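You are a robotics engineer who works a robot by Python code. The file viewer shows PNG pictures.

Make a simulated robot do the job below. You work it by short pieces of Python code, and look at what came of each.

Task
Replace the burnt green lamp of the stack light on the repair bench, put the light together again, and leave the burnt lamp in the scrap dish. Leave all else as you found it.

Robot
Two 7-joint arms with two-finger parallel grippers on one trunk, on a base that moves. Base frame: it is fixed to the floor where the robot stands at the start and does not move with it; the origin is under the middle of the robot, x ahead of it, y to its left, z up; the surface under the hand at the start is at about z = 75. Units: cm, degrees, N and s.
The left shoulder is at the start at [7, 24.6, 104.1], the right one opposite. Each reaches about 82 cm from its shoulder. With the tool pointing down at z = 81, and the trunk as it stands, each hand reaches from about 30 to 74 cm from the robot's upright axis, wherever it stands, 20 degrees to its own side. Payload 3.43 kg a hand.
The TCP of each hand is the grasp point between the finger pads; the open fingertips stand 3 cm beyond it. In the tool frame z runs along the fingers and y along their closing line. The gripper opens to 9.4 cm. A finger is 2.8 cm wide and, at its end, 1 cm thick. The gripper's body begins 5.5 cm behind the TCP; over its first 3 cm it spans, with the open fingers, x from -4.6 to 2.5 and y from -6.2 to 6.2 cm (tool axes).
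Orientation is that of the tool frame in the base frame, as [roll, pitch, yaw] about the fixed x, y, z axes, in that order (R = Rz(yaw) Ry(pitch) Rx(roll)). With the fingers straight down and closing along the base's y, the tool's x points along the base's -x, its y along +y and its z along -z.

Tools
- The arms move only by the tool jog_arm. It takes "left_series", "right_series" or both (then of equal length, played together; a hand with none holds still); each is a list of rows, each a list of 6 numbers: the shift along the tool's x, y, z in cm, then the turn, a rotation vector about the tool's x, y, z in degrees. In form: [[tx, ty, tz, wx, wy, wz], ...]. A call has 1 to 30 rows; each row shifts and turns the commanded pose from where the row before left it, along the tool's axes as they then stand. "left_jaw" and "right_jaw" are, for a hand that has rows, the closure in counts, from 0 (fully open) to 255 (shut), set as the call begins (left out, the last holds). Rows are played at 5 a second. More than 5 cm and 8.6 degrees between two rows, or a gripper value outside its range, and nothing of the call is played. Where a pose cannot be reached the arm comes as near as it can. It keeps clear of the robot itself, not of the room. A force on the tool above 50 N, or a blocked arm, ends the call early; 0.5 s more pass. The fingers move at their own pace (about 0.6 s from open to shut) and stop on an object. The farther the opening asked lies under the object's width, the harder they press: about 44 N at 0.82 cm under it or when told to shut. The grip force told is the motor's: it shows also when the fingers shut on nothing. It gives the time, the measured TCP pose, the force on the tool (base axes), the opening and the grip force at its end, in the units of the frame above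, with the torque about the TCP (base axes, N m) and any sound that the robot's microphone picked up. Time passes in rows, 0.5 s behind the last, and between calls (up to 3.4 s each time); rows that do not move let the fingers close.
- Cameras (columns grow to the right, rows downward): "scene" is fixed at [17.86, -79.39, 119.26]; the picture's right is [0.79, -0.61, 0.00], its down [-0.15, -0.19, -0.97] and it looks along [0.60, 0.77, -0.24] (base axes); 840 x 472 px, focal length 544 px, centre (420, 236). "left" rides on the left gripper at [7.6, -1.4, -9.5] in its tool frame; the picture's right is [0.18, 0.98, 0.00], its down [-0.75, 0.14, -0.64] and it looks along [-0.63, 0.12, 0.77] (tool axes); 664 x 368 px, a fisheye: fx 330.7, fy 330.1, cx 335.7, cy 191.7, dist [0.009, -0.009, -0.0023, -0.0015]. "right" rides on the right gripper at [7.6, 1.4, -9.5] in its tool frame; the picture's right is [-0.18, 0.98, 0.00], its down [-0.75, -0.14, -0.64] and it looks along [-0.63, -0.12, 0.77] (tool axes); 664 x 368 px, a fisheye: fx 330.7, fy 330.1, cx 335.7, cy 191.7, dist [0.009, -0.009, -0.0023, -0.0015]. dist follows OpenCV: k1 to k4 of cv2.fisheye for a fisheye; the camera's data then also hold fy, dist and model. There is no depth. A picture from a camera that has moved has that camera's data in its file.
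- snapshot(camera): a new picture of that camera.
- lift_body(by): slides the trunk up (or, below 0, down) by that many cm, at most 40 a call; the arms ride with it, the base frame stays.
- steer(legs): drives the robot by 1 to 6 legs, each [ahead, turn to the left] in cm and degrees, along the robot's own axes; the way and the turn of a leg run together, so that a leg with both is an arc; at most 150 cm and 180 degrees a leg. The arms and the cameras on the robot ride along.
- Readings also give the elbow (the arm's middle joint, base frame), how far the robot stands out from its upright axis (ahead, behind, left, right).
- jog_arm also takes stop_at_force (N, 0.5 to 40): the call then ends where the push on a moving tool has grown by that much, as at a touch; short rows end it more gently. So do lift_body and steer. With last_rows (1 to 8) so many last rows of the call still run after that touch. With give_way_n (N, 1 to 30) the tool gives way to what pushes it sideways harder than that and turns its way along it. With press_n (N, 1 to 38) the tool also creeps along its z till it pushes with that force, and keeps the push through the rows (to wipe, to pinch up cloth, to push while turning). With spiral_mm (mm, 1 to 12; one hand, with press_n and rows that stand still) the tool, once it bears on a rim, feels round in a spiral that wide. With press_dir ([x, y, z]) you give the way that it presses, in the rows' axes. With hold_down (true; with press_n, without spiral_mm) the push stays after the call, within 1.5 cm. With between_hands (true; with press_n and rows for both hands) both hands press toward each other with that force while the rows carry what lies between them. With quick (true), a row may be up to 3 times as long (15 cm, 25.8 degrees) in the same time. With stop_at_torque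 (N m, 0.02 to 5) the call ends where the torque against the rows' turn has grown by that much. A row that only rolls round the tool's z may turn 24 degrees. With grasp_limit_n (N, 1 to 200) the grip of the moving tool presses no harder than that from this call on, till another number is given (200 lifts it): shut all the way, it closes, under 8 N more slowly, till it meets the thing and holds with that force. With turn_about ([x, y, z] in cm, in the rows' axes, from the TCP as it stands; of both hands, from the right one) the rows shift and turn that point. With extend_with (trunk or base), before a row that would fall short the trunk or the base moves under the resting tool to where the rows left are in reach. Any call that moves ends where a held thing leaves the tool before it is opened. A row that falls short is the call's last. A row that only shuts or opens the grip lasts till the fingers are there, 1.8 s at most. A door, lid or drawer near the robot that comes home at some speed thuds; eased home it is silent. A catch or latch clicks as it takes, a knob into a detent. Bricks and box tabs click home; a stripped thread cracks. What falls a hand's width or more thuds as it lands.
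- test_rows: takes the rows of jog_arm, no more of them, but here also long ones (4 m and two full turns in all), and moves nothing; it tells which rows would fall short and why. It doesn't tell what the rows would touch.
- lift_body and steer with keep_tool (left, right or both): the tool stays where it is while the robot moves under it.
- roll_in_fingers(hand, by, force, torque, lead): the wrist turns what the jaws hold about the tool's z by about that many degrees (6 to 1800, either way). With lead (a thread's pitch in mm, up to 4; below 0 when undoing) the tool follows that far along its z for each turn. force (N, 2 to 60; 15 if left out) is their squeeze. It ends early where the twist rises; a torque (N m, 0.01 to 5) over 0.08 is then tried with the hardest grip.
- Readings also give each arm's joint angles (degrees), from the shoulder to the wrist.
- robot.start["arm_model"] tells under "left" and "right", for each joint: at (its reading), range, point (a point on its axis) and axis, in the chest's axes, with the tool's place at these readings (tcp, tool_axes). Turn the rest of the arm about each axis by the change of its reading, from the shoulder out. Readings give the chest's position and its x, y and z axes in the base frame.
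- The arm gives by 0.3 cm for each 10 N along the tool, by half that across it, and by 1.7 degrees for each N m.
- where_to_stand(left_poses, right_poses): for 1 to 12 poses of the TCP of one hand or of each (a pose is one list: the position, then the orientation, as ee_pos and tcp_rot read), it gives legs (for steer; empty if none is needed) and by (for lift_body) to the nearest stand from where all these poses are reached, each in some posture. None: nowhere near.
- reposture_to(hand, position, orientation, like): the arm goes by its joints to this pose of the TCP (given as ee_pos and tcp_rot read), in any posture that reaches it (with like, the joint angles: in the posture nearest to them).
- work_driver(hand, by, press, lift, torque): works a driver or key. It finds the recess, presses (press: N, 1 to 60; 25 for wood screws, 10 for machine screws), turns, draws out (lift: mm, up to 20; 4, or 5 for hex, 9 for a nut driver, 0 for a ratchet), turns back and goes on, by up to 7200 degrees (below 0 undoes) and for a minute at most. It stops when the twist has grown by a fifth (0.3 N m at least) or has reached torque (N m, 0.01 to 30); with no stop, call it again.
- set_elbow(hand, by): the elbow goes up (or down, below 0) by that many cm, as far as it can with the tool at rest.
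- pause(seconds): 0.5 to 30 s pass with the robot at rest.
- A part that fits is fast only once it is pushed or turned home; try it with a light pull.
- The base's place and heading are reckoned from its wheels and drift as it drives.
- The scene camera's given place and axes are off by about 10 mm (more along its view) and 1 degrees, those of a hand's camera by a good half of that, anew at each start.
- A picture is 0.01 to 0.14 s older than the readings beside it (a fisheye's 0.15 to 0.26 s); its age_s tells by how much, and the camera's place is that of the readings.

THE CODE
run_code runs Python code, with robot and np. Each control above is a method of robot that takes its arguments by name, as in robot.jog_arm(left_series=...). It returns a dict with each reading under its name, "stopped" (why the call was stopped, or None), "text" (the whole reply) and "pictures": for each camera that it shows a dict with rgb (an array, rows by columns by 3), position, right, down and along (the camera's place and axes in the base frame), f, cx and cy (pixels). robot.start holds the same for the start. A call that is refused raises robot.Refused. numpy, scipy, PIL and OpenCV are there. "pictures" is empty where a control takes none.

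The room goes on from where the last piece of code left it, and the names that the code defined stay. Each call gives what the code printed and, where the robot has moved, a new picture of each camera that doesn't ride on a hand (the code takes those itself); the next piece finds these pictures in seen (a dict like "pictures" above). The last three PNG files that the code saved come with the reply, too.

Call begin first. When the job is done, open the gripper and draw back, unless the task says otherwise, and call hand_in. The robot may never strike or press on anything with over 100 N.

Request:
begin()

```text
The code runs in /workdir/runs/start0.
t: 0.0
left_ee_pos: [52.15, 27.12, 126.7]
left_tcp_rot: [-180.0, 0.0, 179.9]
left_contact_force: [-0.8, 0.9, 0.1]
left_torque: [0.01, 0.01, -0.01]
left_finger_gap: 9.44
left_grip_force: 0.0
left_joint angles: [150.3, 8.6, 18.9, 34.7, 53.3, -161.5, 75.8]
left_elbow: [23.76, 28.24, 127.67]
right_ee_pos: [53.17, -24.9, 125.63]
right_tcp_rot: [-179.9, 0.1, -180.0]
right_contact_force: [0.4, 0.7, -0.4]
right_torque: [0.0, 0.01, 0.0]
right_finger_gap: 9.4
right_grip_force: 0.0
right_joint angles: [146.2, 11.2, 35.4, 34.4, 75.2, 163.5, 116.7]
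right_elbow: [24.87, -28.72, 126.6]
trunk travel left (down, up): [-62.1, 21.9]
robot x, y, heading: [-0.09, -0.21, -0.1]
stands out: [59.0, 27.2, 34.1, 35.6]
chest position: [-0.04, 0.11, 104.07]
chest axes: [[1.0, 0.0, -0.0002], [0.0, 1.0, 0.0], [0.0002, 0.0, 1.0]]
at 0 s; pictures: scene
```

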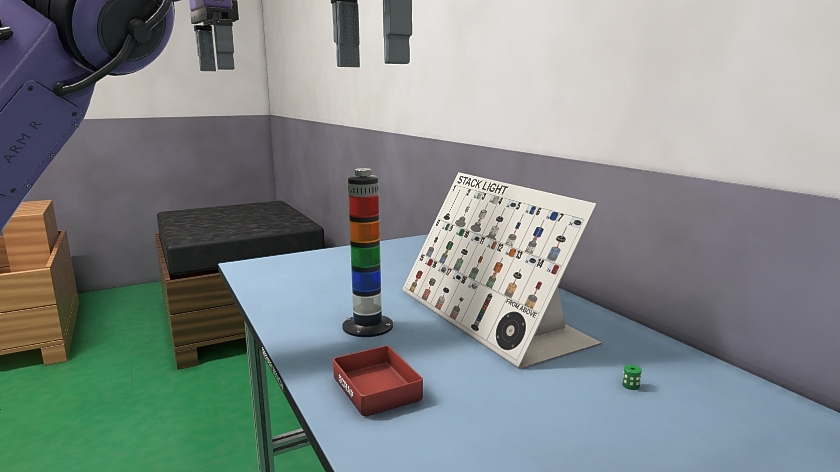

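```python
from PIL import Image
import cv2, json
print(robot.start.keys())
def save(p,name,scale=1,crop=None):
    im=Image.fromarray(p['rgb'])
    if crop: im=im.crop(crop)
    if scale!=1: im=im.resize((int(im.width*scale),int(im.height*scale)),Image.LANCZOS)
    im.save(name)
r=robot.snapshot(camera='left'); pl=r['pictures']['left']; save(pl,'l.png',2)
r=robot.snapshot(camera='right'); pr=r['pictures']['right']; save(pr,'r.png',2)
ps=robot.start['pictures']['scene']; save(ps,'s.png',4,(320,150,660,430))
print({k:v for k,v in pl.items() if k!='rgb'})
print({k:v for k,v in ps.items() if k!='rgb'})
print(robot.start['arm_model'])
print(r.keys())
```

```text
dict_keys(['stopped', 'text', 't', 'left_ee_pos', 'left_tcp_rot', 'left_contact_force', 'left_torque', 'left_finger_gap', 'left_grip_force', 'left_joint angles', 'left_elbow', 'right_ee_pos', 'right_tcp_rot', 'right_contact_force', 'right_torque', 'right_finger_gap', 'right_grip_force', 'right_joint angles', 'right_elbow', 'trunk travel left (down, up)', 'robot x, y, heading', 'stands out', 'chest position', 'chest axes', 'pictures', 'arm_model'])
{'position': array([ 44.52,  25.48, 136.04]), 'right': array([-1.837e-01,  9.829e-01,  2.000e-04]), 'down': array([0.7524, 0.1405, 0.6436]), 'along': array([ 0.6325,  0.1185, -0.7655]), 'f': 330.7, 'cx': 335.7, 'cy': 191.7, 'fy': 330.1, 'dist': array([ 0.009 , -0.009 , -0.0023, -0.0015]), 'model': 'fisheye', 'age_s': 0.225}
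{'position': array([ 17.86, -79.39, 119.26]), 'right': array([ 0.7885, -0.615 ,  0.    ]), 'down': array([-0.1483, -0.1902, -0.9705]), 'along': array([ 0.5969,  0.7652, -0.2412]), 'f': 544.3, 'cx': 420.0, 'cy': 236.0, 'age_s': 0.124}
{'left': {'at': [150.29, 8.62, 18.94, 34.74, 53.25, -161.52, 75.78], 'range': [[-66.0, 170.0], [-23.0, 147.0], [-147.0, 147.0], [2.0, 144.0], [-164.0, 164.0], [-164.0, 164.0], [-172.0, 172.0]], 'point': [[6.98, 17.71, 0.01], [6.98, 24.63, 0.01], [11.24, 25.93, 7.47], [23.68, 28.02, 23.61], [31.91, 28.41, 31.05], [52.03, 27.06, 41.58], [52.04, 27.06, 36.08]], 'axis': [[0.0, -1.0, 0.0], [-0.8686, 0.0, 0.4955], [-0.4899, -0.1499, -0.8588], [0.2117, 0.9351, -0.2841], [-0.8845, 0.0597, -0.4627], [-0.8406, -0.2124, 0.4984], [-0.002, -0.0005, 1.0]], 'slides': [False, False, False, False, False, False, False], 'tcp': [52.07, 27.07, 22.58], 'tool_axes': [[-1.0, 0.0007, -0.002], [0.0007, 1.0, 0.0005], [0.002, 0.0005, -1.0]]}, 'right': {'at': [146.23, 11.18, 35.4, 34.37, 75.25, 163.53, 116.65], 'range': [[-66.0, 170.0], [-23.0, 147.0], [-147.0, 147.0], [2.0, 144.0], [-164.0, 164.0], [-164.0, 164.0], [-172.0, 172.0]], 'point': [[6.98, -17.71, 0.01], [6.98, -24.63, 0.01], [11.72, -26.31, 7.09], [24.97, -28.56, 22.55], [33.36, -28.55, 29.83], [53.09, -24.9, 40.52], [53.1, -24.89, 35.02]], 'axis': [[0.0, -1.0, 0.0], [0.8313, 0.0, -0.5558], [0.5453, -0.1939, 0.8155], [-0.3937, 0.7997, 0.4534], [0.8678, 0.1607, 0.4701], [0.7747, 0.3886, -0.4989], [0.0013, 0.0005, -1.0]], 'slides': [False, False, False, False, False, False, False], 'tcp': [53.12, -24.89, 21.52], 'tool_axes': [[-1.0, 0.0002, -0.0013], [0.0002, 1.0, 0.0005], [0.0013, 0.0005, -1.0]]}}
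dict_keys(['stopped', 'text', 'taken', 'pictures'])
at 0 s; pictures: l.png, r.png, s.png
```

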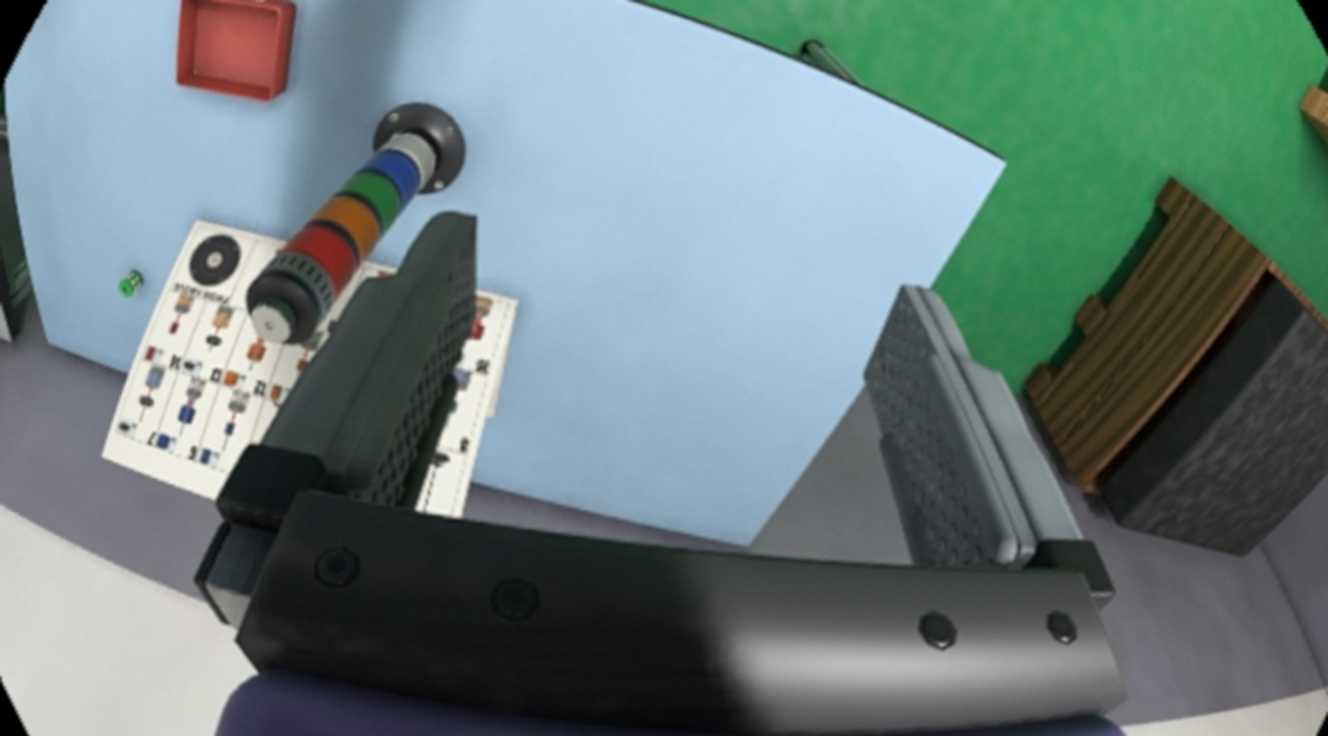

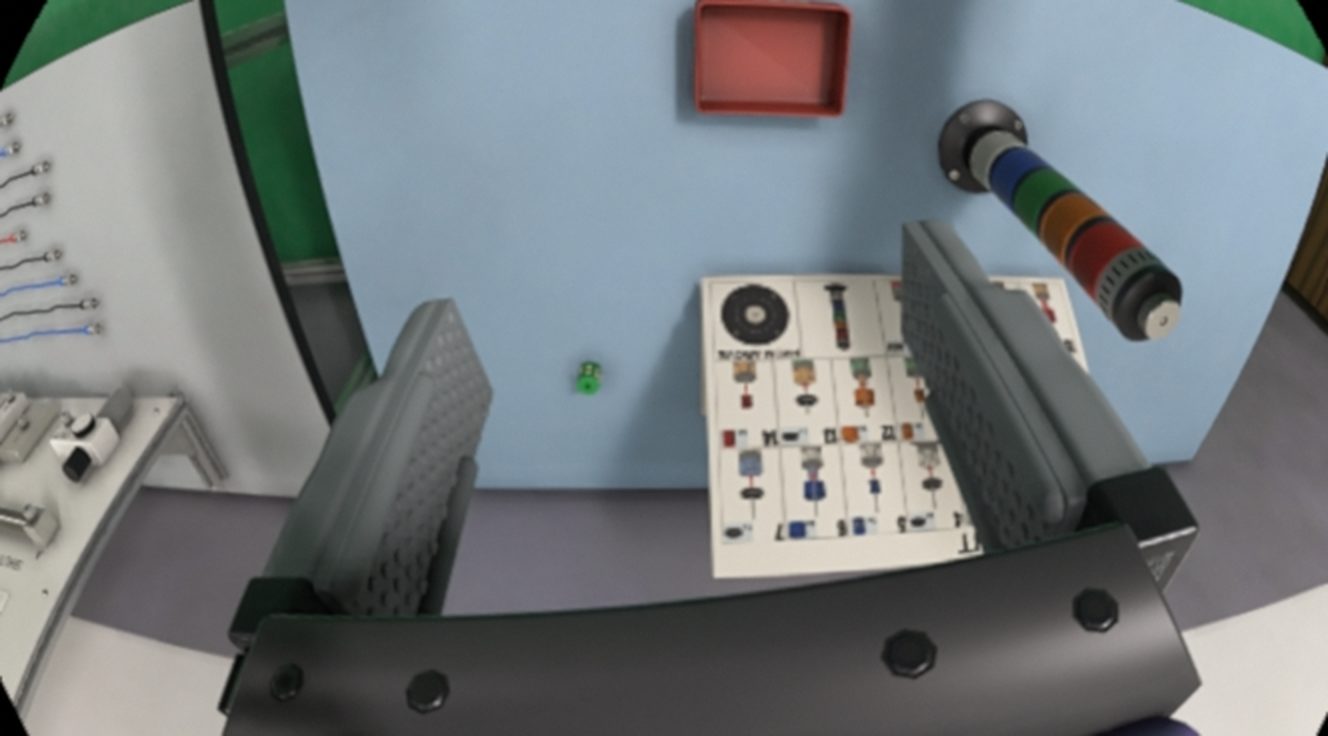

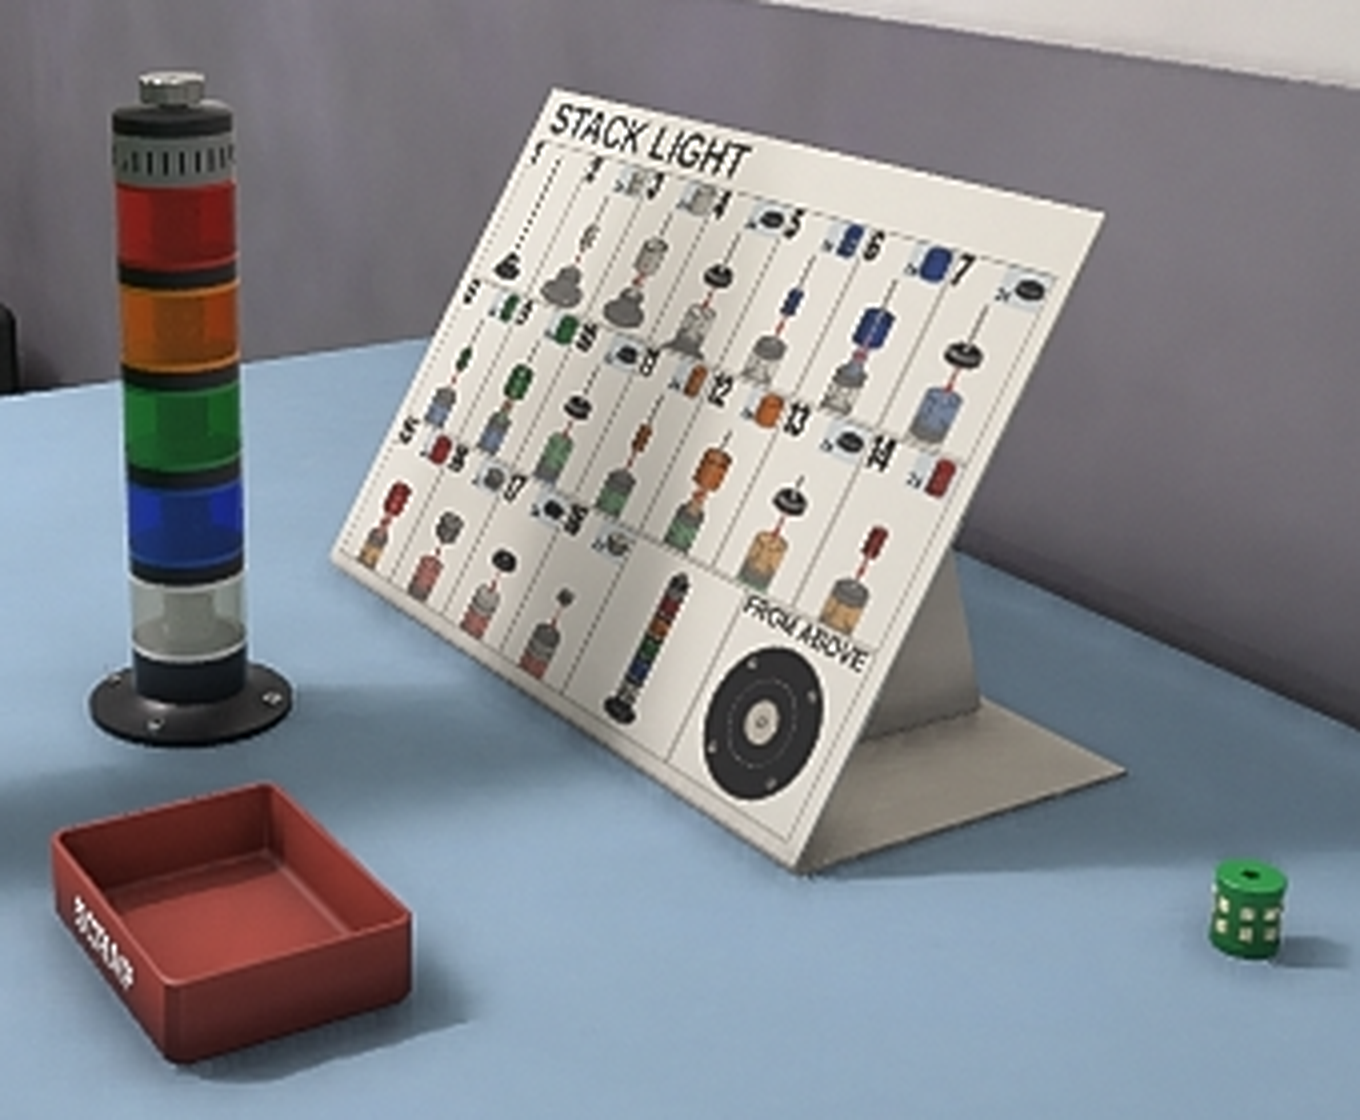

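```python
from scipy.spatial.transform import Rotation as Rot
def ray(p,u,v):
    if p.get('model')=='fisheye':
        x=(u-p['cx'])/p['f']; y=(v-p['cy'])/p['fy']; td=np.hypot(x,y); th=td
        k=p['dist']
        for _ in range(20):
            th=td/(1+k[0]*th**2+k[1]*th**4+k[2]*th**6+k[3]*th**8)
        d=np.array([np.sin(th)*x/max(td,1e-9),np.sin(th)*y/max(td,1e-9),np.cos(th)])
    else:
        d=np.array([(u-p['cx'])/p['f'],(v-p['cy'])/p['f'],1.])
    w=d[0]*np.array(p['right'])+d[1]*np.array(p['down'])+d[2]*np.array(p['along'])
    return np.array(p['position'],float),w/np.linalg.norm(w)
def proj(p,X):
    X=np.atleast_2d(np.array(X,float))-np.array(p['position'])
    x=X@np.array(p['right']); y=X@np.array(p['down']); z=X@np.array(p['along'])
    if p.get('model')=='fisheye':
        r=np.hypot(x,y); th=np.arctan2(r,z); k=p['dist']
        td=th*(1+k[0]*th**2+k[1]*th**4+k[2]*th**6+k[3]*th**8)
        o=np.stack([p['cx']+p['f']*td*x/np.maximum(r,1e-9),p['cy']+p['fy']*td*y/np.maximum(r,1e-9)],1)
    else:
        o=np.stack([p['cx']+p['f']*x/z,p['cy']+p['f']*y/z],1)
    return o
def onz(p,u,v,z):
    o,d=ray(p,u,v); return o+d*(z-o[2])/d[2]
def tri(obs):
    A=np.zeros((3,3));b=np.zeros(3);R=[]
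    for p,u,v in obs:
        o,d=ray(p,u,v); M=np.eye(3)-np.outer(d,d); A+=M;b+=M@o;R.append((M,o))
    X=np.linalg.solve(A,b)
    return X.round(2),[round(float(np.linalg.norm(M@(X-o))),2) for M,o in R]
print('nut',tri([(ps,363,169),(pl,269/2,324/2),(pr,1163/2,320/2)]))
print('lamp',tri([(ps,632.5,368.5),(pl,127/2,289/2),(pr,588/2,385/2)]))
print('base',onz(ps,368,326,75.5),onz(pl,420/2,148/2,75.5),onz(pr,983/2,146/2,75.5))
print('board TR',tri([(ps,596,203),(pl,103/2,456/2),(pr,714/2,577/2)]))
print('board BR',tri([(ps,519,367),(pl,198/2,221/2),(pr,701/2,278/2)]))
print('board BL',tri([(ps,403,289),(pl,518/2,299/2),(pr,1066/2,279/2)]))
for uv in [(333,357),(387,346),(423,378),(362,395)]: print('dish',onz(ps,*uv,78.5))
for uv in [(696,2),(851,5),(843,115),(696,112)]: print('dish',onz(pr,uv[0]/2,uv[1]/2,78.5))
for uv in [(219,264),(333,471)]: print('edge',onz(ps,*uv,75))
for uv in [(1005,160),(750,545),(630,0)]: print('edge',onz(pl,uv[0]/2,uv[1]/2,75))
for uv in [(285,0),(375,370),(500,490)]: print('edge',onz(pr,uv[0]/2,uv[1]/2,75))
```

```text
nut (array([ 69.63,   4.12, 106.58]), [0.84, 0.83, 0.34])
lamp (array([ 90.16, -39.9 ,  78.7 ]), [0.87, 1.51, 1.47])
base [72.01076767  6.94909134 75.5       ] [69.16438165  4.82477357 75.5       ] [70.04600275  3.41909918 75.5       ]
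board TR (array([ 94.91, -27.99, 102.15]), [0.85, 1.39, 1.08])
board BR (array([ 80.38, -25.73,  76.31]), [0.83, 1.23, 1.24])
board BL (array([86.27, 15.45, 76.83]), [1.08, 1.39, 0.68])
dish [56.92107055 -6.13655805 78.5       ]
dish [66.24306179 -8.1796772  78.5       ]
dish [ 64.24005415 -20.67341122  78.5       ]
dish [ 54.33631079 -19.17274459  78.5       ]
dish [ 52.63982018 -22.79457495  78.5       ]
dish [ 54.53577465 -10.01166448  78.5       ]
dish [ 64.48078458 -11.62057519  78.5       ]
dish [ 62.32449612 -24.47879822  78.5       ]
edge [63.17933238 69.98417476 75.        ]
edge [ 45.13418958 -27.00675204  75.        ]
edge [58.73537043 63.41167481 75.        ]
edge [125.24741448  53.11231767  75.        ]
edge [52.34221993 23.26565801 75.        ]
edge [ 41.59134589 -59.99337976  75.        ]
edge [ 86.05093576 -68.69501431  75.        ]
edge [110.00414127 -60.37363589  75.        ]
at 0 s; pictures: none, as the robot has not moved
```

```python
import time
S=dict(robot.start)
def upd(r):
    for k,v in r.items():
        if k not in('pictures','text'): S[k]=v
    return r
def pose(h):
    return np.array(S[h+'_ee_pos'],float),Rot.from_euler('xyz',S[h+'_tcp_rot'],degrees=True).as_matrix()
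def rpy(R): return Rot.from_matrix(R).as_euler('xyz',degrees=True)
def P6(p,R): return [float(x) for x in list(p)+list(rpy(R))]
def side(az,a,camup=True):
    # tool z heads along azimuth az, pitched down by a
    az=np.radians(az);a=np.radians(a)
    z=np.array([np.cos(az)*np.cos(a),np.sin(az)*np.cos(a),-np.sin(a)])
    x=np.array([np.cos(az)*np.sin(a),np.sin(az)*np.sin(a),np.cos(a)])
    if not camup: x=-x
    return np.stack([x,np.cross(z,x),z],1)
def rows_between(p0,R0,p1,R1,step=2.5,astep=6.,n=None,ease=False):
    rv=Rot.from_matrix(R0.T@R1).as_rotvec()
    if n is None:
        n=max(1,int(np.ceil(max(np.linalg.norm(p1-p0)/step,np.degrees(np.linalg.norm(rv))/astep)*(1.57 if ease else 1))))
    s=np.linspace(0,1,n+1)
    if ease: s=(1-np.cos(np.pi*s))/2
    rows=[]
    for i in range(n):
        Ra=R0@Rot.from_rotvec(rv*s[i]).as_matrix()
        rows.append([float(x) for x in list(Ra.T@((p1-p0)*(s[i+1]-s[i])))+list(np.degrees(rv*(s[i+1]-s[i])))])
    return rows
def brief(h,r=None):
    print(h,'pos',S[h+'_ee_pos'],'rot',S[h+'_tcp_rot'],'F',S[h+'_contact_force'],'T',S[h+'_torque'],'gap',S[h+'_finger_gap'],'grip',S[h+'_grip_force'],'| stopped:',S.get('stopped'))
def extra(r):
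    for l in r['text'].split('\n'):
        if not any(l.startswith(k) for k in ('t:','left_','right_','trunk travel','robot x','stands out','chest')): print('   >',l)
def go(h,p=None,R=None,step=2.5,astep=6.,jaw=None,ease=False,quiet=False,**kw):
    p0,R0=pose(h)
    p=p0 if p is None else np.array(p,float); R=R0 if R is None else R
    rows=rows_between(p0,R0,p,R,step,astep,ease=ease)
    for i in range(0,len(rows),30):
        a={h+'_series':rows[i:i+30]}
        if jaw is not None: a[h+'_jaw']=int(jaw)
        r=upd(robot.jog_arm(**a,**kw))
        if not quiet or r['stopped']: extra(r)
        if r['stopped']: break
    if not quiet: brief(h)
    return r
def test(h,wps):
    p0,R0=pose(h); rows=[]
    for p,R in wps:
        rows+=rows_between(p0,R0,np.array(p,float),R,n=1); p0,R0=np.array(p,float),R
    r=robot.test_rows(**{h+'_series':rows}); print(r['text']); return r
def snap(c):
    p=robot.snapshot(camera=c)['pictures'][c]
    if c!='scene': p['tcp']=pose(c)
    return p
down=side(0,90,False)
print(rpy(down))
r=robot.where_to_stand(left_poses=[P6([69.7,4.3,106],down),P6([69.7,4.3,90],side(-35,0,True)),P6([69.7,4.3,112],side(-35,0,True))],
  right_poses=[P6([69.7,4.3,90],side(35,30,True)),P6([69.7,4.3,112],side(35,30,True)),P6([90,-40,78],side(-10,30,True)),P6([59,-16,79],side(0,30,True))])
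print(r['text'])
```

```text
[180.   0. 180.]
code3:59: UserWarning: Gimbal lock detected. Setting third angle to zero since it is not possible to uniquely determine all angles.
  r=robot.where_to_stand(left_poses=[P6([69.7,4.3,106],down),P6([69.7,4.3,90],side(-35,0,True)),P6([69.7,4.3,112],side(-35,0,True))],
legs: [[0.0, -18.4], [23.72, 0.0], [0.0, 18.4]]
by: 0.0
at 0 s; pictures: scene
```

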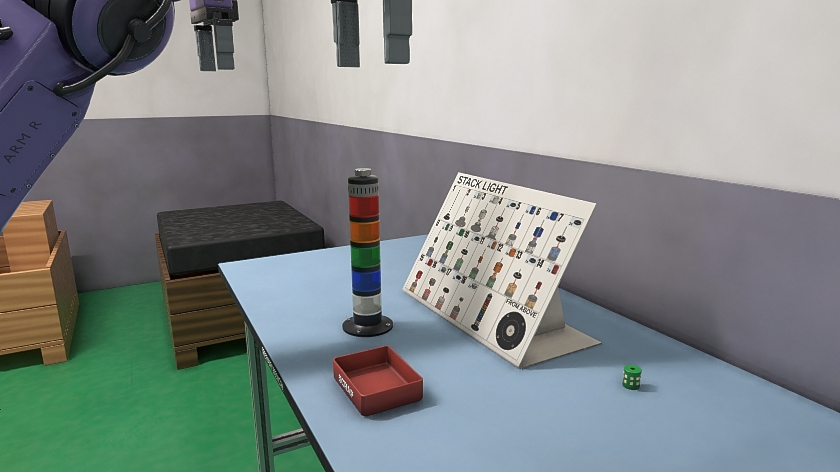

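```python
import warnings; warnings.filterwarnings('ignore')
from scipy.optimize import least_squares
AM=robot.start['arm_model']
def fk(h,q,full=False):
    m=AM[h]; R=np.eye(3); t=np.zeros(3); pts=[]
    for i in range(7):
        ax=np.array(m['axis'][i]); ax=ax/np.linalg.norm(ax); pt=np.array(m['point'][i])
        pts.append(R@pt+t)
        Ri=Rot.from_rotvec(ax*np.radians(q[i]-m['at'][i])).as_matrix()
        t=t+R@(pt-Ri@pt); R=R@Ri
    p=R@np.array(m['tcp'])+t; Rt=R@np.array(m['tool_axes']).T
    return (p,Rt,np.array(pts)) if full else (p,Rt)
def chest():
    return np.array(S['chest position']),np.array(S['chest axes']).T
def ik(h,p,R,q0,C=None,w=0.002):
    c,Rc=C if C is not None else chest()
    pc=Rc.T@(np.array(p)-c); Rt=Rc.T@R
    rg=np.array(AM[h]['range'])
    q0=np.clip(q0,rg[:,0]+.5,rg[:,1]-.5)
    def f(q):
        a,b=fk(h,q); return np.r_[a-pc,20*Rot.from_matrix(b.T@Rt).as_rotvec(),w*(q-q0)]
    s=least_squares(f,q0,bounds=(rg[:,0],rg[:,1]),max_nfev=60)
    return s.x,float(np.linalg.norm(s.fun[:6]))
def iks(h,p,R,C=None,n=25,seed=0):
    rng=np.random.default_rng(seed); rg=np.array(AM[h]['range']); out=[]
    c,Rc=C if C is not None else chest()
    for _ in range(n):
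        q,e=ik(h,p,R,rng.uniform(rg[:,0],rg[:,1]),C,w=0.0005)
        if e<0.1:
            mg=np.min(np.minimum(q-rg[:,0],rg[:,1]-q)); out.append((round(mg),q.round(),(Rc@fk(h,q,True)[2][3]+c).round()))
    out.sort(key=lambda x:-x[0]); return out
R1=side(-8,65,False)
p1=np.array([73,-19,106.])
test('right',[([60,-22,115],side(-8,75,False)),(p1,R1)])
```

```text
every row is in reach
at 0 s; pictures: scene
```

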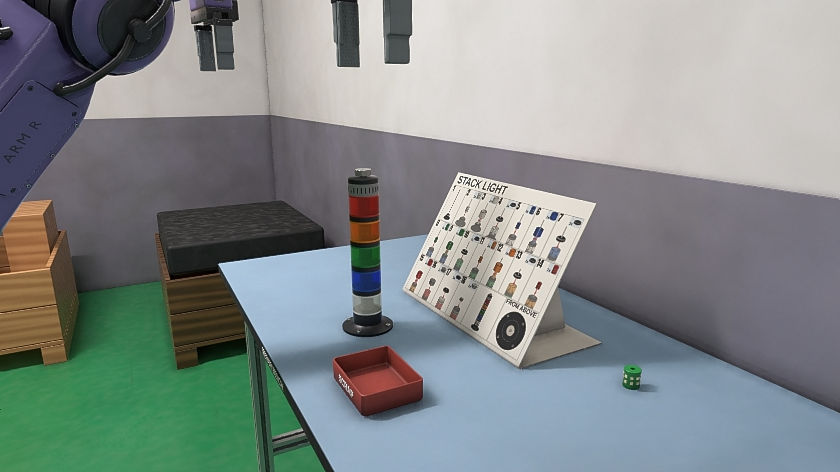

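```python
CAL={'left':[], 'right':[]}
def csnap(h,name=None,scale=2,rot=False):
    upd(robot.pause(seconds=0.5)); p=snap(h); CAL[h].append(p)
    if name:
        im=Image.fromarray(p['rgb']); im=im.resize((im.width*scale,im.height*scale),Image.LANCZOS)
        if rot: im=im.rotate(180)
        im.save(name)
    return p
pl['tcp']=pose('left'); pr['tcp']=pose('right'); CAL['left'].append(pl); CAL['right'].append(pr)
go('right',[62,-21,114],side(-8,70,False))
p=csnap('right','a.png',2,True)
go('right',[79,-16,101],side(-4,52,False))
p=csnap('right','b.png',2,True)
```

```text
> right joints allow a turn about the tool's z of: [30.0, -350.0]
right pos [61.87, -21.05, 114.12] rot [179.8, 19.8, 172.0] F [-0.9, -0.2, 0.3] T [0.0, 0.02, -0.01] gap 9.4 grip 0.0 | stopped: None
   > right joints allow a turn about the tool's z of: [0.0, -350.0]
right pos [79.22, -16.18, 101.07] rot [-179.6, 37.8, 176.5] F [-0.5, -0.3, 0.3] T [0.0, 0.01, 0.02] gap 9.4 grip 0.2 | stopped: None
at 6 s; pictures: scene, a.png, b.png
```

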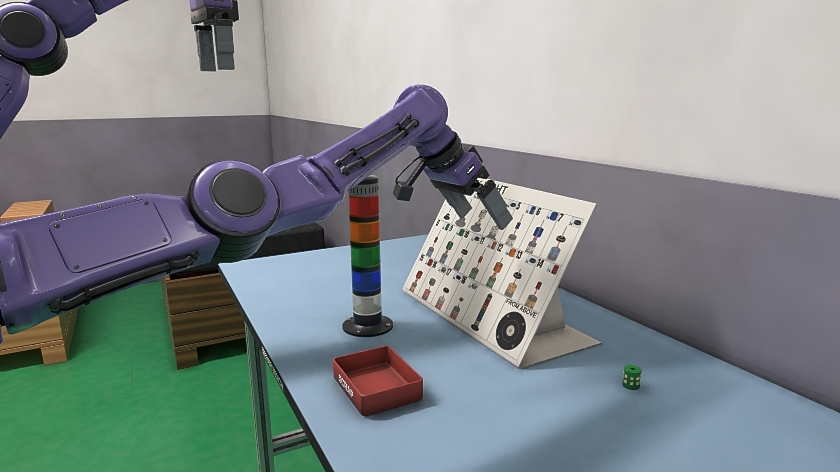

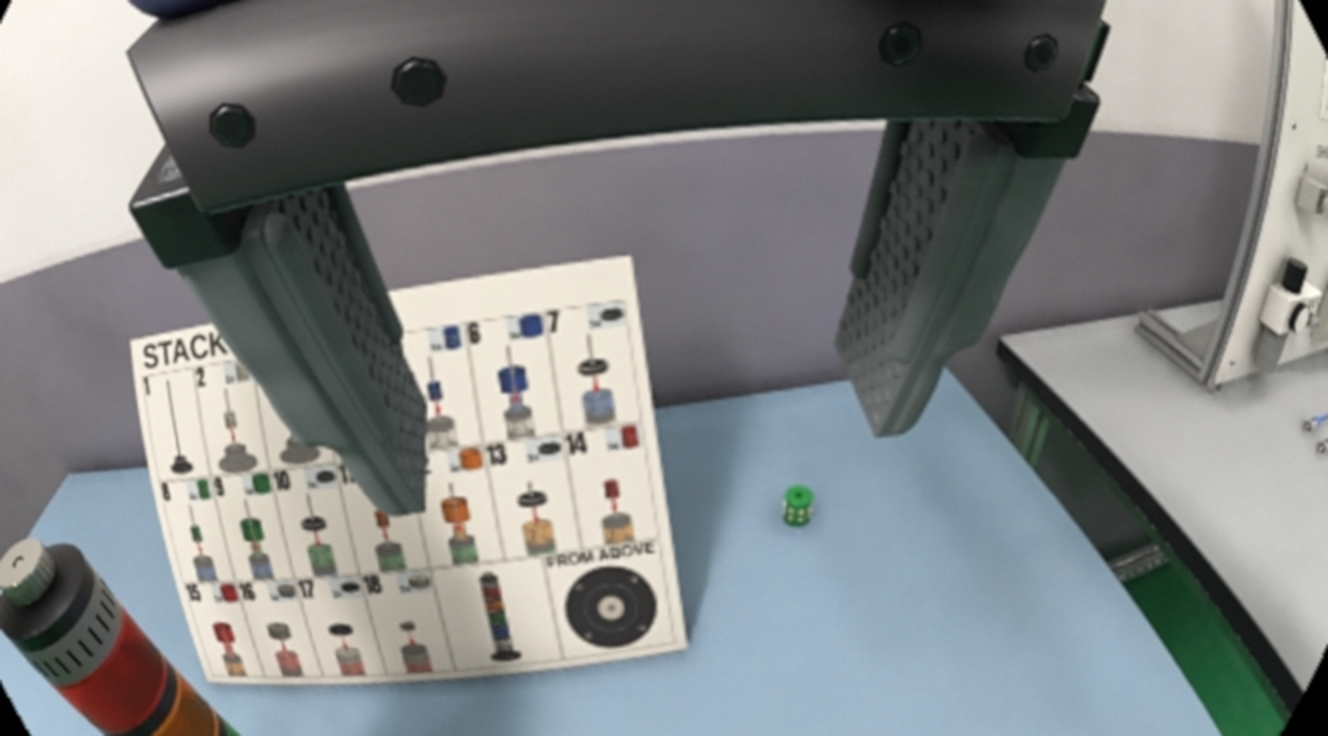

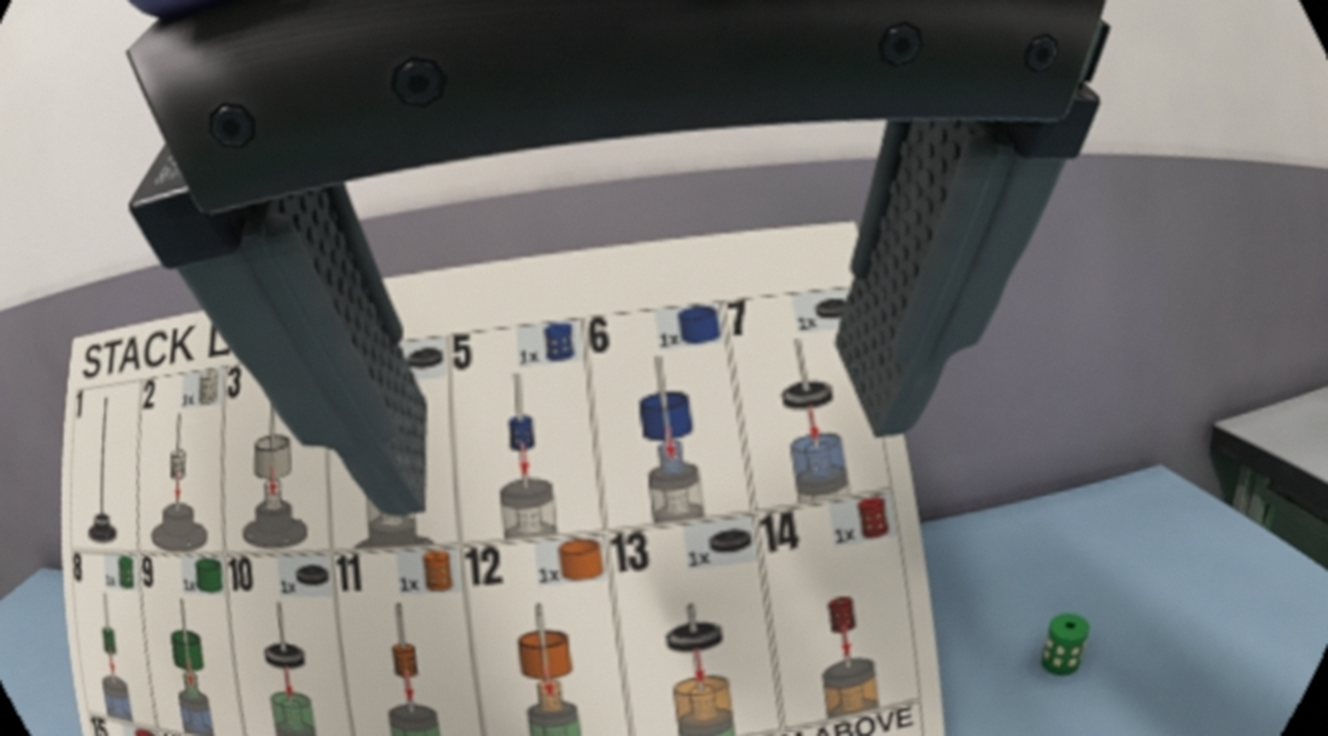

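```python
go('right',[80,-13,90],side(3,52,False))
p=csnap('right')
im=Image.fromarray(p['rgb']).rotate(180)
im.resize((1328,736),Image.LANCZOS).save('a.png')
im.crop((20,150,420,368)).resize((1600,872),Image.LANCZOS).save('b.png')
print(S['right_elbow'],S['right_joint angles'])
```

```text
> right hand out of reach, approached as far as the arm can: row 2 (row 2: joint 3, 7 at its end (1 is at the shoulder); short by 2.4 cm and 1.0 degrees)
   > right joints allow a turn about the tool's z of: [0.0, -350.0]
right pos [79.06, -15.56, 98.91] rot [-179.7, 38.0, 178.0] F [-0.3, 0.2, -0.4] T [-0.02, 0.04, -0.05] gap 9.4 grip 0.0 | stopped: None
[36.28, -22.8, 105.11] [87.0, 0.0, 143.5, 27.8, 1.1, 87.2, 173.3]
at 7 s; pictures: scene, a.png, b.png
```

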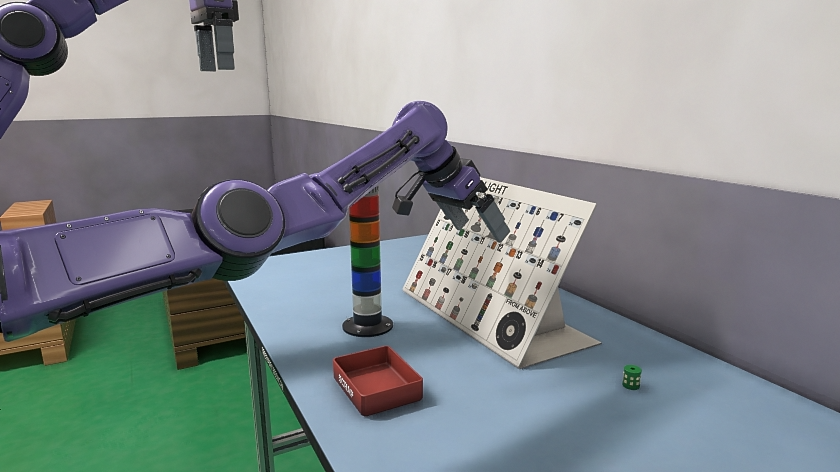

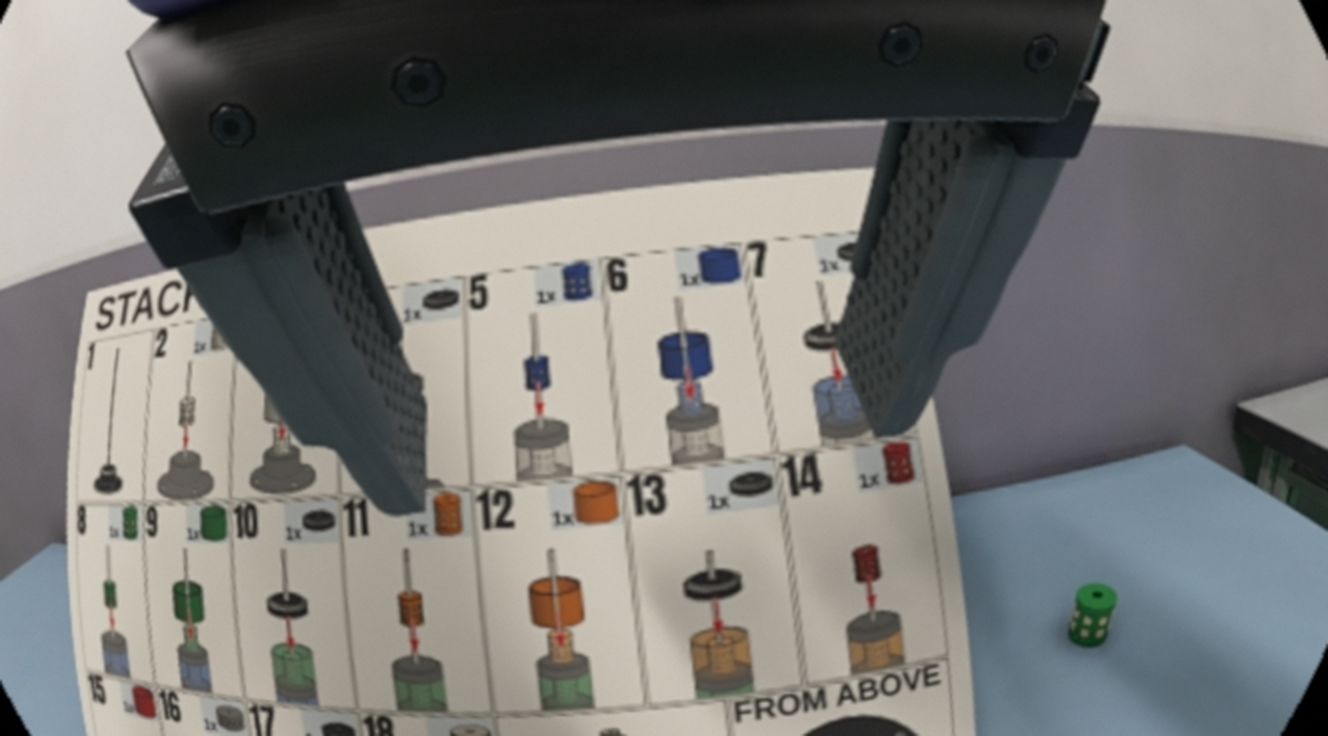

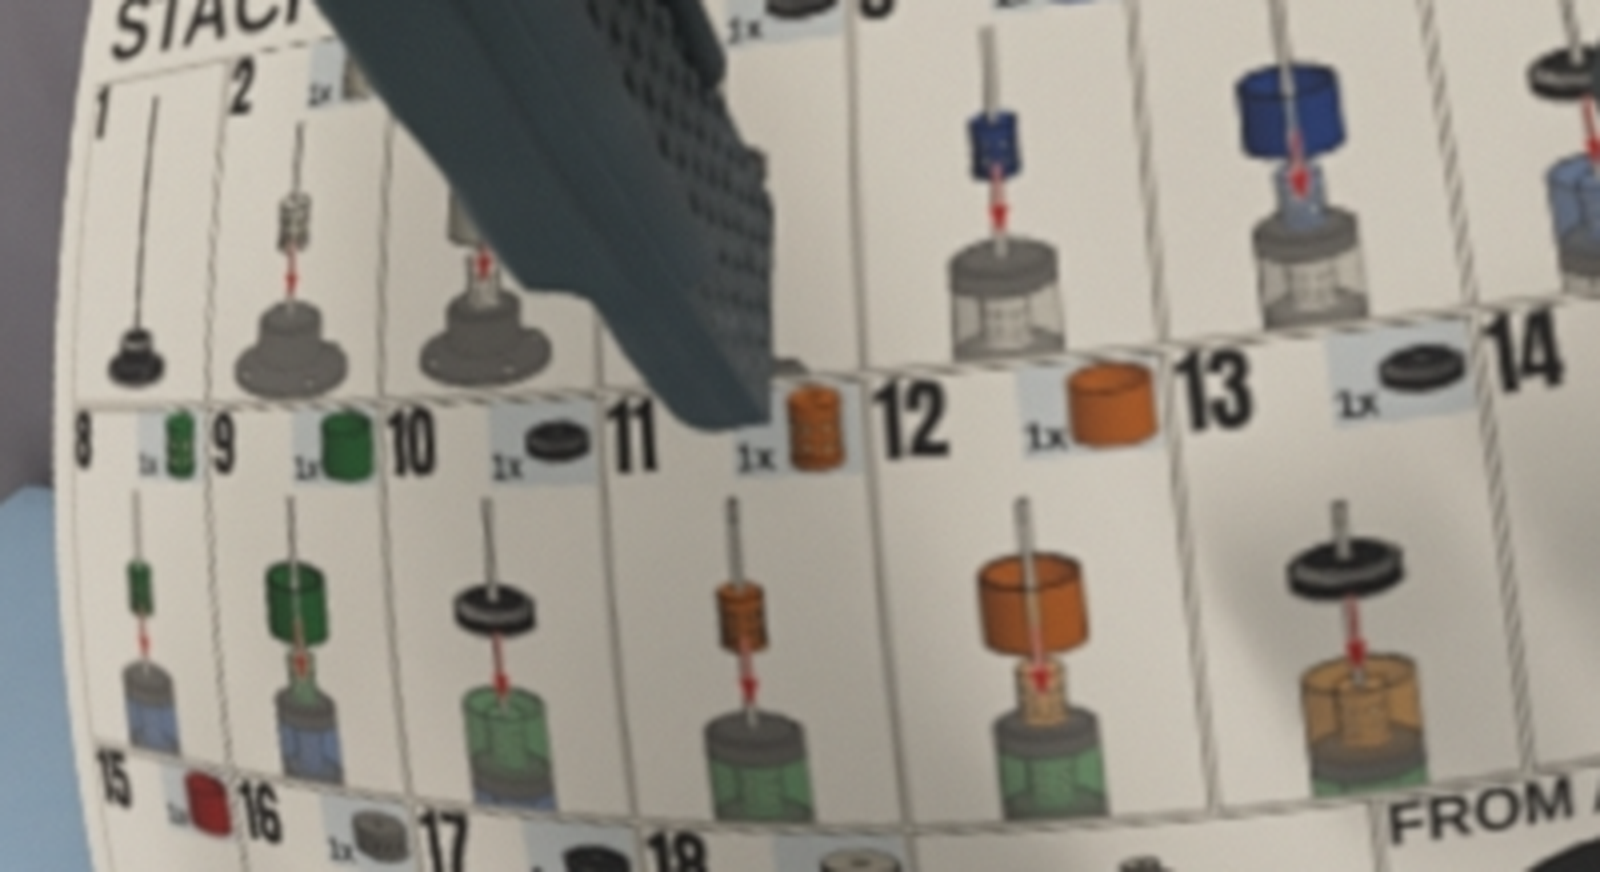

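```python
go('right',[62,-23,114],side(-8,70,False))
print(S['right_joint angles'])
C=(np.array([14,0,104.]),np.eye(3))
for h,p,R,nm in [('left',[69.7,4.3,90],side(-45,0,True),'L side up'),('left',[69.7,4.3,110],side(-45,0,True),'L side up hi'),
   ('left',[69.7,4.3,90],side(-45,0,False),'L side camdown'),
   ('right',[69.7,4.3,90],side(40,25,True),'R'),('right',[69.7,4.3,110],side(40,25,True),'R hi'),('right',[90,-40,78],side(-10,25,True),'R lamp'),('right',[59,-16,79],side(10,35,True),'R dish'),
   ('left',[69.7,4.3,107],down,'L nut'),('right',[69.7,4.3,107],down,'R nut')]:
    print(nm)
    for o in iks(h,p,R,C,n=12)[:3]: print('   ',o)
```

```text
> right joints allow a turn about the tool's z of: [30.0, -350.0]
right pos [62.1, -22.84, 113.93] rot [-179.9, 20.0, 171.7] F [0.0, 0.2, 0.1] T [-0.03, -0.02, -0.02] gap 9.4 grip 0.1 | stopped: None
[103.0, 28.0, 120.1, 64.5, 9.0, 148.2, 157.9]
L side up
    (19, array([ 60.,  53.,  99., 115., 145., -21., -66.]), array([39., 46., 95.]))
    (3, array([ 21.,  34., 144., 115.,  35.,  21.,  -4.]), array([32., 39., 82.]))
    (0, array([134., -23.,   0., 115., -58., 100., 170.]), array([ 42.,  13., 120.]))
L side up hi
    (24, array([110.,  55.,  79., 120.,   3.,  22.,  88.]), array([ 39.,  47., 110.]))
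    (20, array([  87.,   54.,  104.,  120., -144.,  -27., -111.]), array([ 40.,  47., 104.]))
    (20, array([  65.,   48.,  127.,  120., -130.,  -36., -132.]), array([41., 45., 97.]))
L side camdown
    (29, array([  44.,   49.,  117.,  115.,  -22.,   16., -107.]), array([36., 45., 90.]))
    (29, array([108.,  41.,  45., 115., -66.,  48., -42.]), array([ 44.,  42., 109.]))
    (29, array([ 53.,  52., 107., 115., -38.,  19., -86.]), array([38., 46., 93.]))
R
    (23, array([  82.,   35.,   88.,  111., -141.,  -48., -102.]), array([ 46., -39., 101.]))
    (22, array([  86.,   34.,   85.,  111., -142.,  -47.,  -99.]), array([ 46., -39., 102.]))
    (15, array([ 39.,  20., 132., 111.,   6.,  68.,   4.]), array([ 40., -32.,  84.]))
R hi
    (37, array([ 128.,   31.,   72.,  107., -100.,  -40., -110.]), array([ 42., -37., 119.]))
    (37, array([ 110.,   33.,   91.,  107., -101.,  -54., -114.]), array([ 45., -38., 113.]))
    (31, array([139.,  27.,  61., 107.,  66.,  30.,  57.]), array([ 40., -35., 123.]))
R lamp
    (56, array([71., 46., 91., 63.,  7., 30., 72.]), array([ 42., -44.,  97.]))
    (19, array([ 100.,   -4.,  -31.,   63.,  -22.,   30., -143.]), array([ 50., -24., 107.]))
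    (14, array([ 103.,    2.,  -19.,   63.,  -19.,   28., -158.]), array([ 50., -27., 108.]))
R dish
    (4, array([  67.,   66.,   81.,  140., -154.,  -77.,  -72.]), array([ 34., -50.,  98.]))
    (4, array([ 51.,  66.,  97., 140., -18.,  77.,  59.]), array([ 32., -50.,  95.]))
    (4, array([ 83.,  64.,  65., 140., -17.,  76.,  72.]), array([ 36., -49., 101.]))
L nut
    (28, array([ 133.,    5.,   55.,   59.,   -3., -112.,   78.]), array([ 43.,  25., 123.]))
    (22, array([ 140.,   -1.,   40.,   59.,   10., -106.,   68.]), array([ 41.,  22., 125.]))
    (13, array([ 145.,  -10.,   24.,   59.,   26., -103.,   58.]), array([ 39.,  19., 126.]))
R nut
    (13, array([ 125.,  -10.,   64.,   39.,   -3., -122.,   87.]), array([ 45., -17., 119.]))
    (7, array([ 133.,  -16.,   39.,   39.,   20., -115.,   75.]), array([ 43., -15., 121.]))
    (4, array([ 135.,  -19.,   30.,   39.,   29., -114.,   71.]), array([ 42., -14., 121.]))
at 10 s; pictures: scene
```

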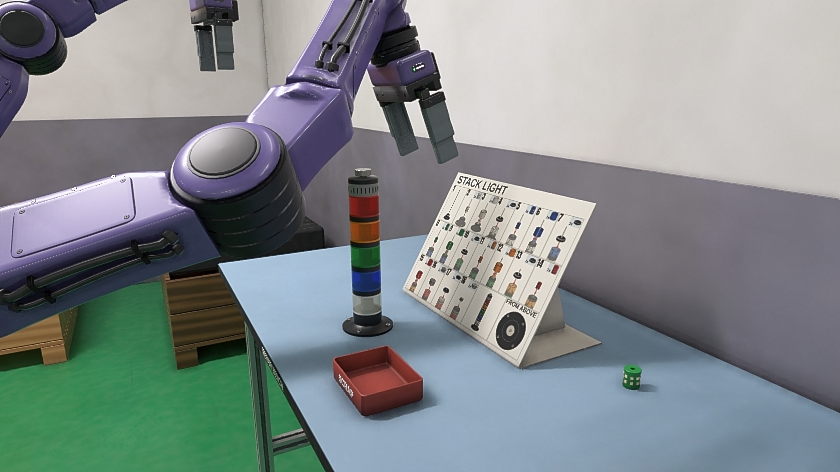

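```python
go('right',[52,-25,120],side(-5,80,False))
r=upd(robot.steer(legs=[[12,0]])); print(r['text'])
CAL={'left':[], 'right':[]}
csnap('left','a.png',2,True); csnap('right','b.png',2,True);
```

```text
> right joints allow a turn about the tool's z of: [20.0, -340.0]
right pos [52.08, -25.24, 120.03] rot [180.0, 9.9, 175.1] F [0.5, 0.4, -0.6] T [-0.03, -0.02, 0.01] gap 9.4 grip 0.0 | stopped: None
t: 13.7
left_ee_pos: [64.04, 27.0, 126.59]
left_tcp_rot: [-180.0, 0.0, 179.9]
left_contact_force: [-0.3, -0.3, -0.1]
left_torque: [-0.01, 0.0, 0.02]
left_finger_gap: 9.44
left_grip_force: 0.1
left_joint angles: [150.5, 8.6, 18.5, 35.2, 52.6, -160.4, 74.7]
left_elbow: [35.24, 28.26, 127.78]
right_ee_pos: [64.05, -25.32, 120.09]
right_tcp_rot: [180.0, 9.8, 175.1]
right_contact_force: [0.1, -1.2, -0.3]
right_torque: [-0.01, 0.03, -0.02]
right_finger_gap: 9.4
right_grip_force: 0.1
right_joint angles: [124.9, 38.5, 97.5, 71.1, 26.5, 165.0, 146.4]
right_elbow: [38.88, -40.21, 118.46]
trunk travel left (down, up): [-62.2, 21.8]
robot x, y, heading: [12.19, 0.01, -0.0]
stands out: [57.6, 27.2, 34.1, 47.3]
chest position: [11.93, -0.06, 104.22]
chest axes: [[1.0, 0.0005, -0.0006], [-0.0005, 1.0, 0.0], [0.0006, 0.0, 1.0]]
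at 15 s; pictures: scene, a.png, b.png
```

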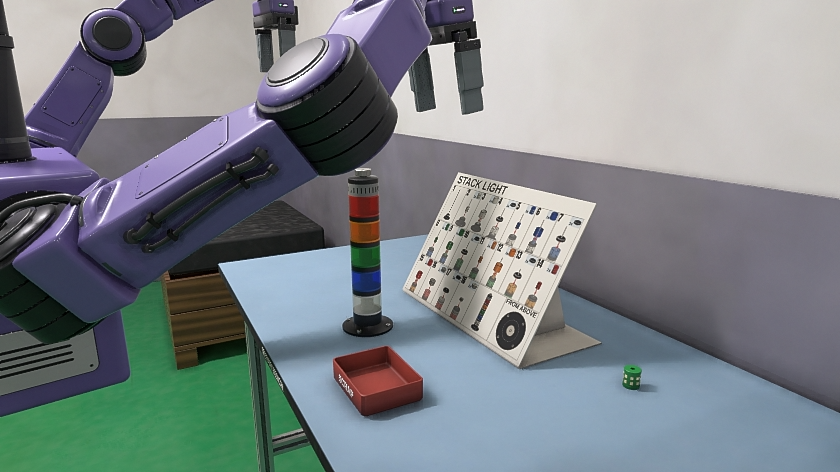

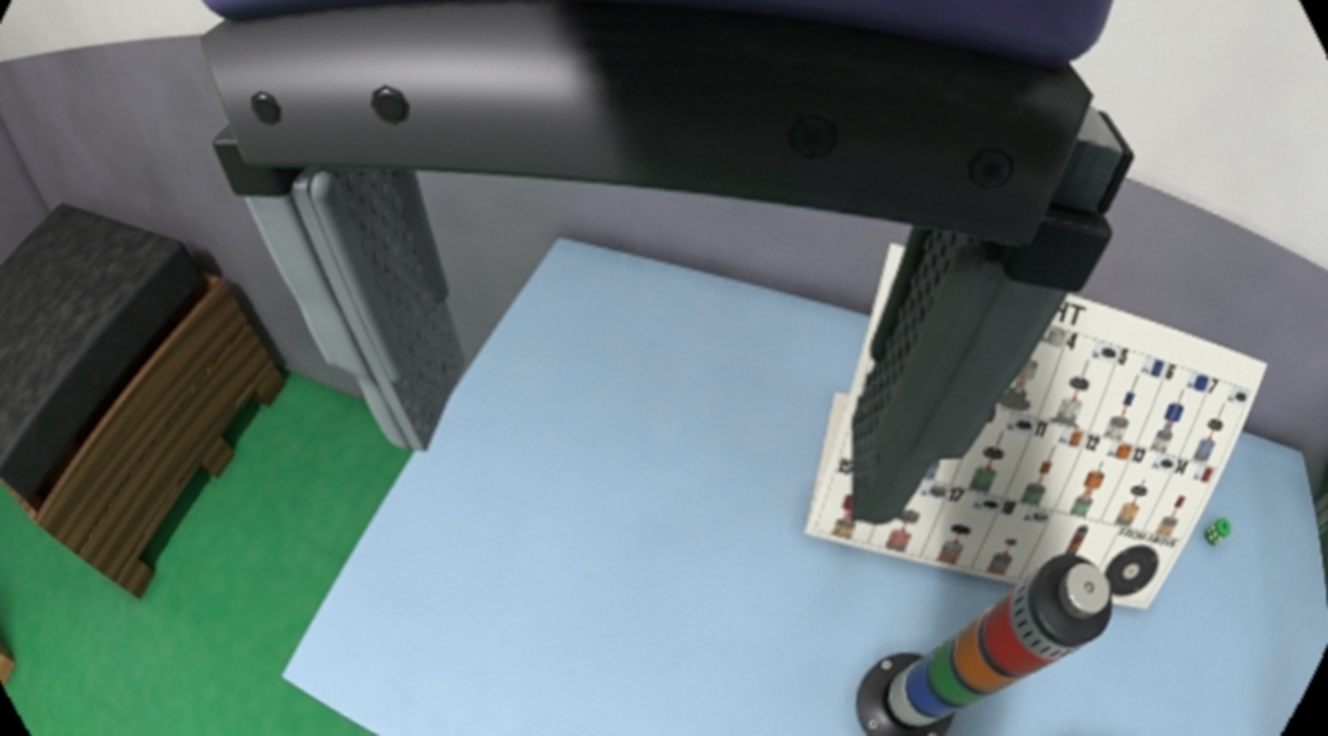

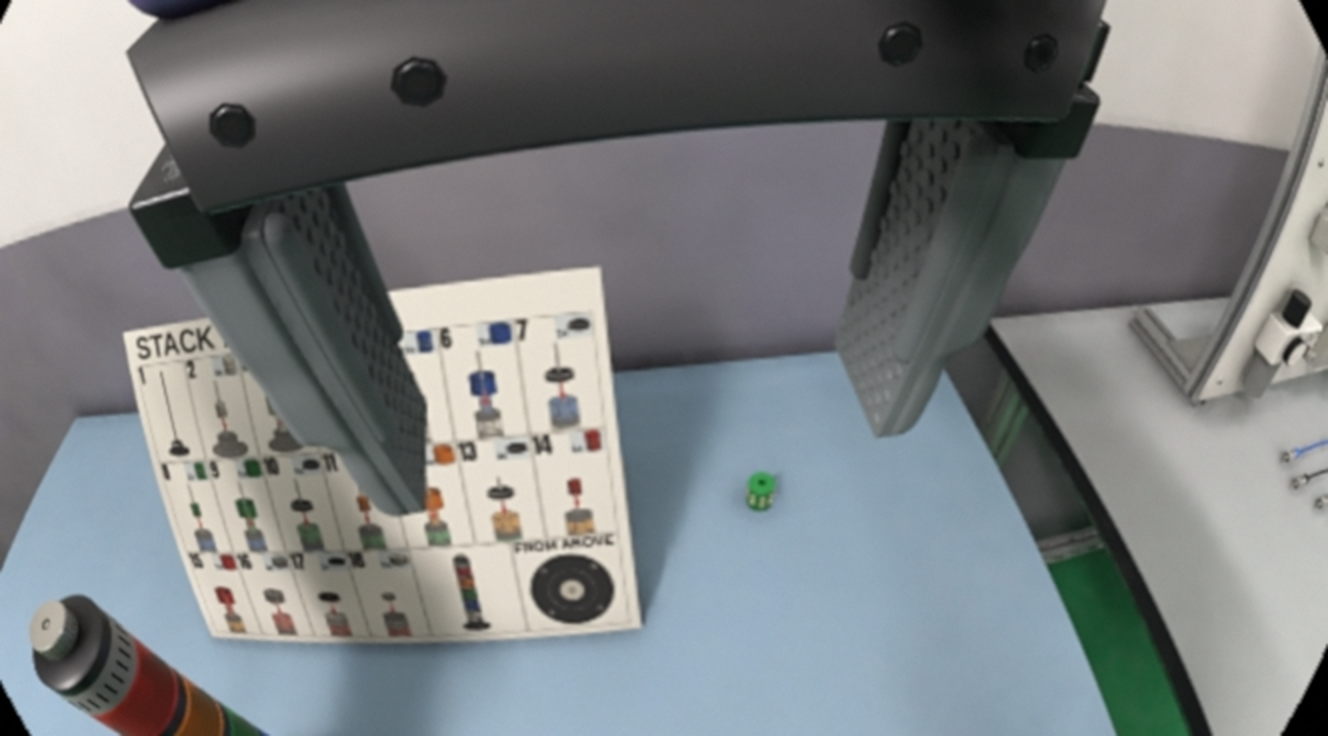

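```python
def dn(az): return side(az,90,False)
test('left',[([66,12,118],dn(-15)),([70,4.3,114],dn(-20))])
go('left',[66,12,118],dn(-15)); csnap('left','a.png',2,True)
go('left',[70,4.3,114],dn(-20)); csnap('left','b.png',2,True); print(S['left_joint angles'])
```

```text
every row is in reach
   > left joints allow a turn about the tool's z of: [270.0, -130.0]
left pos [65.96, 12.3, 117.91] rot [179.8, -0.1, 165.3] F [0.0, -0.1, 0.5] T [0.01, 0.02, 0.02] gap 9.44 grip 0.0 | stopped: None
   > left joints allow a turn about the tool's z of: [260.0, -120.0]
left pos [70.11, 4.05, 114.18] rot [179.8, 0.1, 159.9] F [0.3, 0.7, 0.8] T [-0.02, -0.02, -0.02] gap 9.44 grip 0.1 | stopped: None
[131.2, -13.4, 29.6, 23.5, 36.9, -136.5, 56.4]
at 19 s; pictures: scene, a.png, b.png
```

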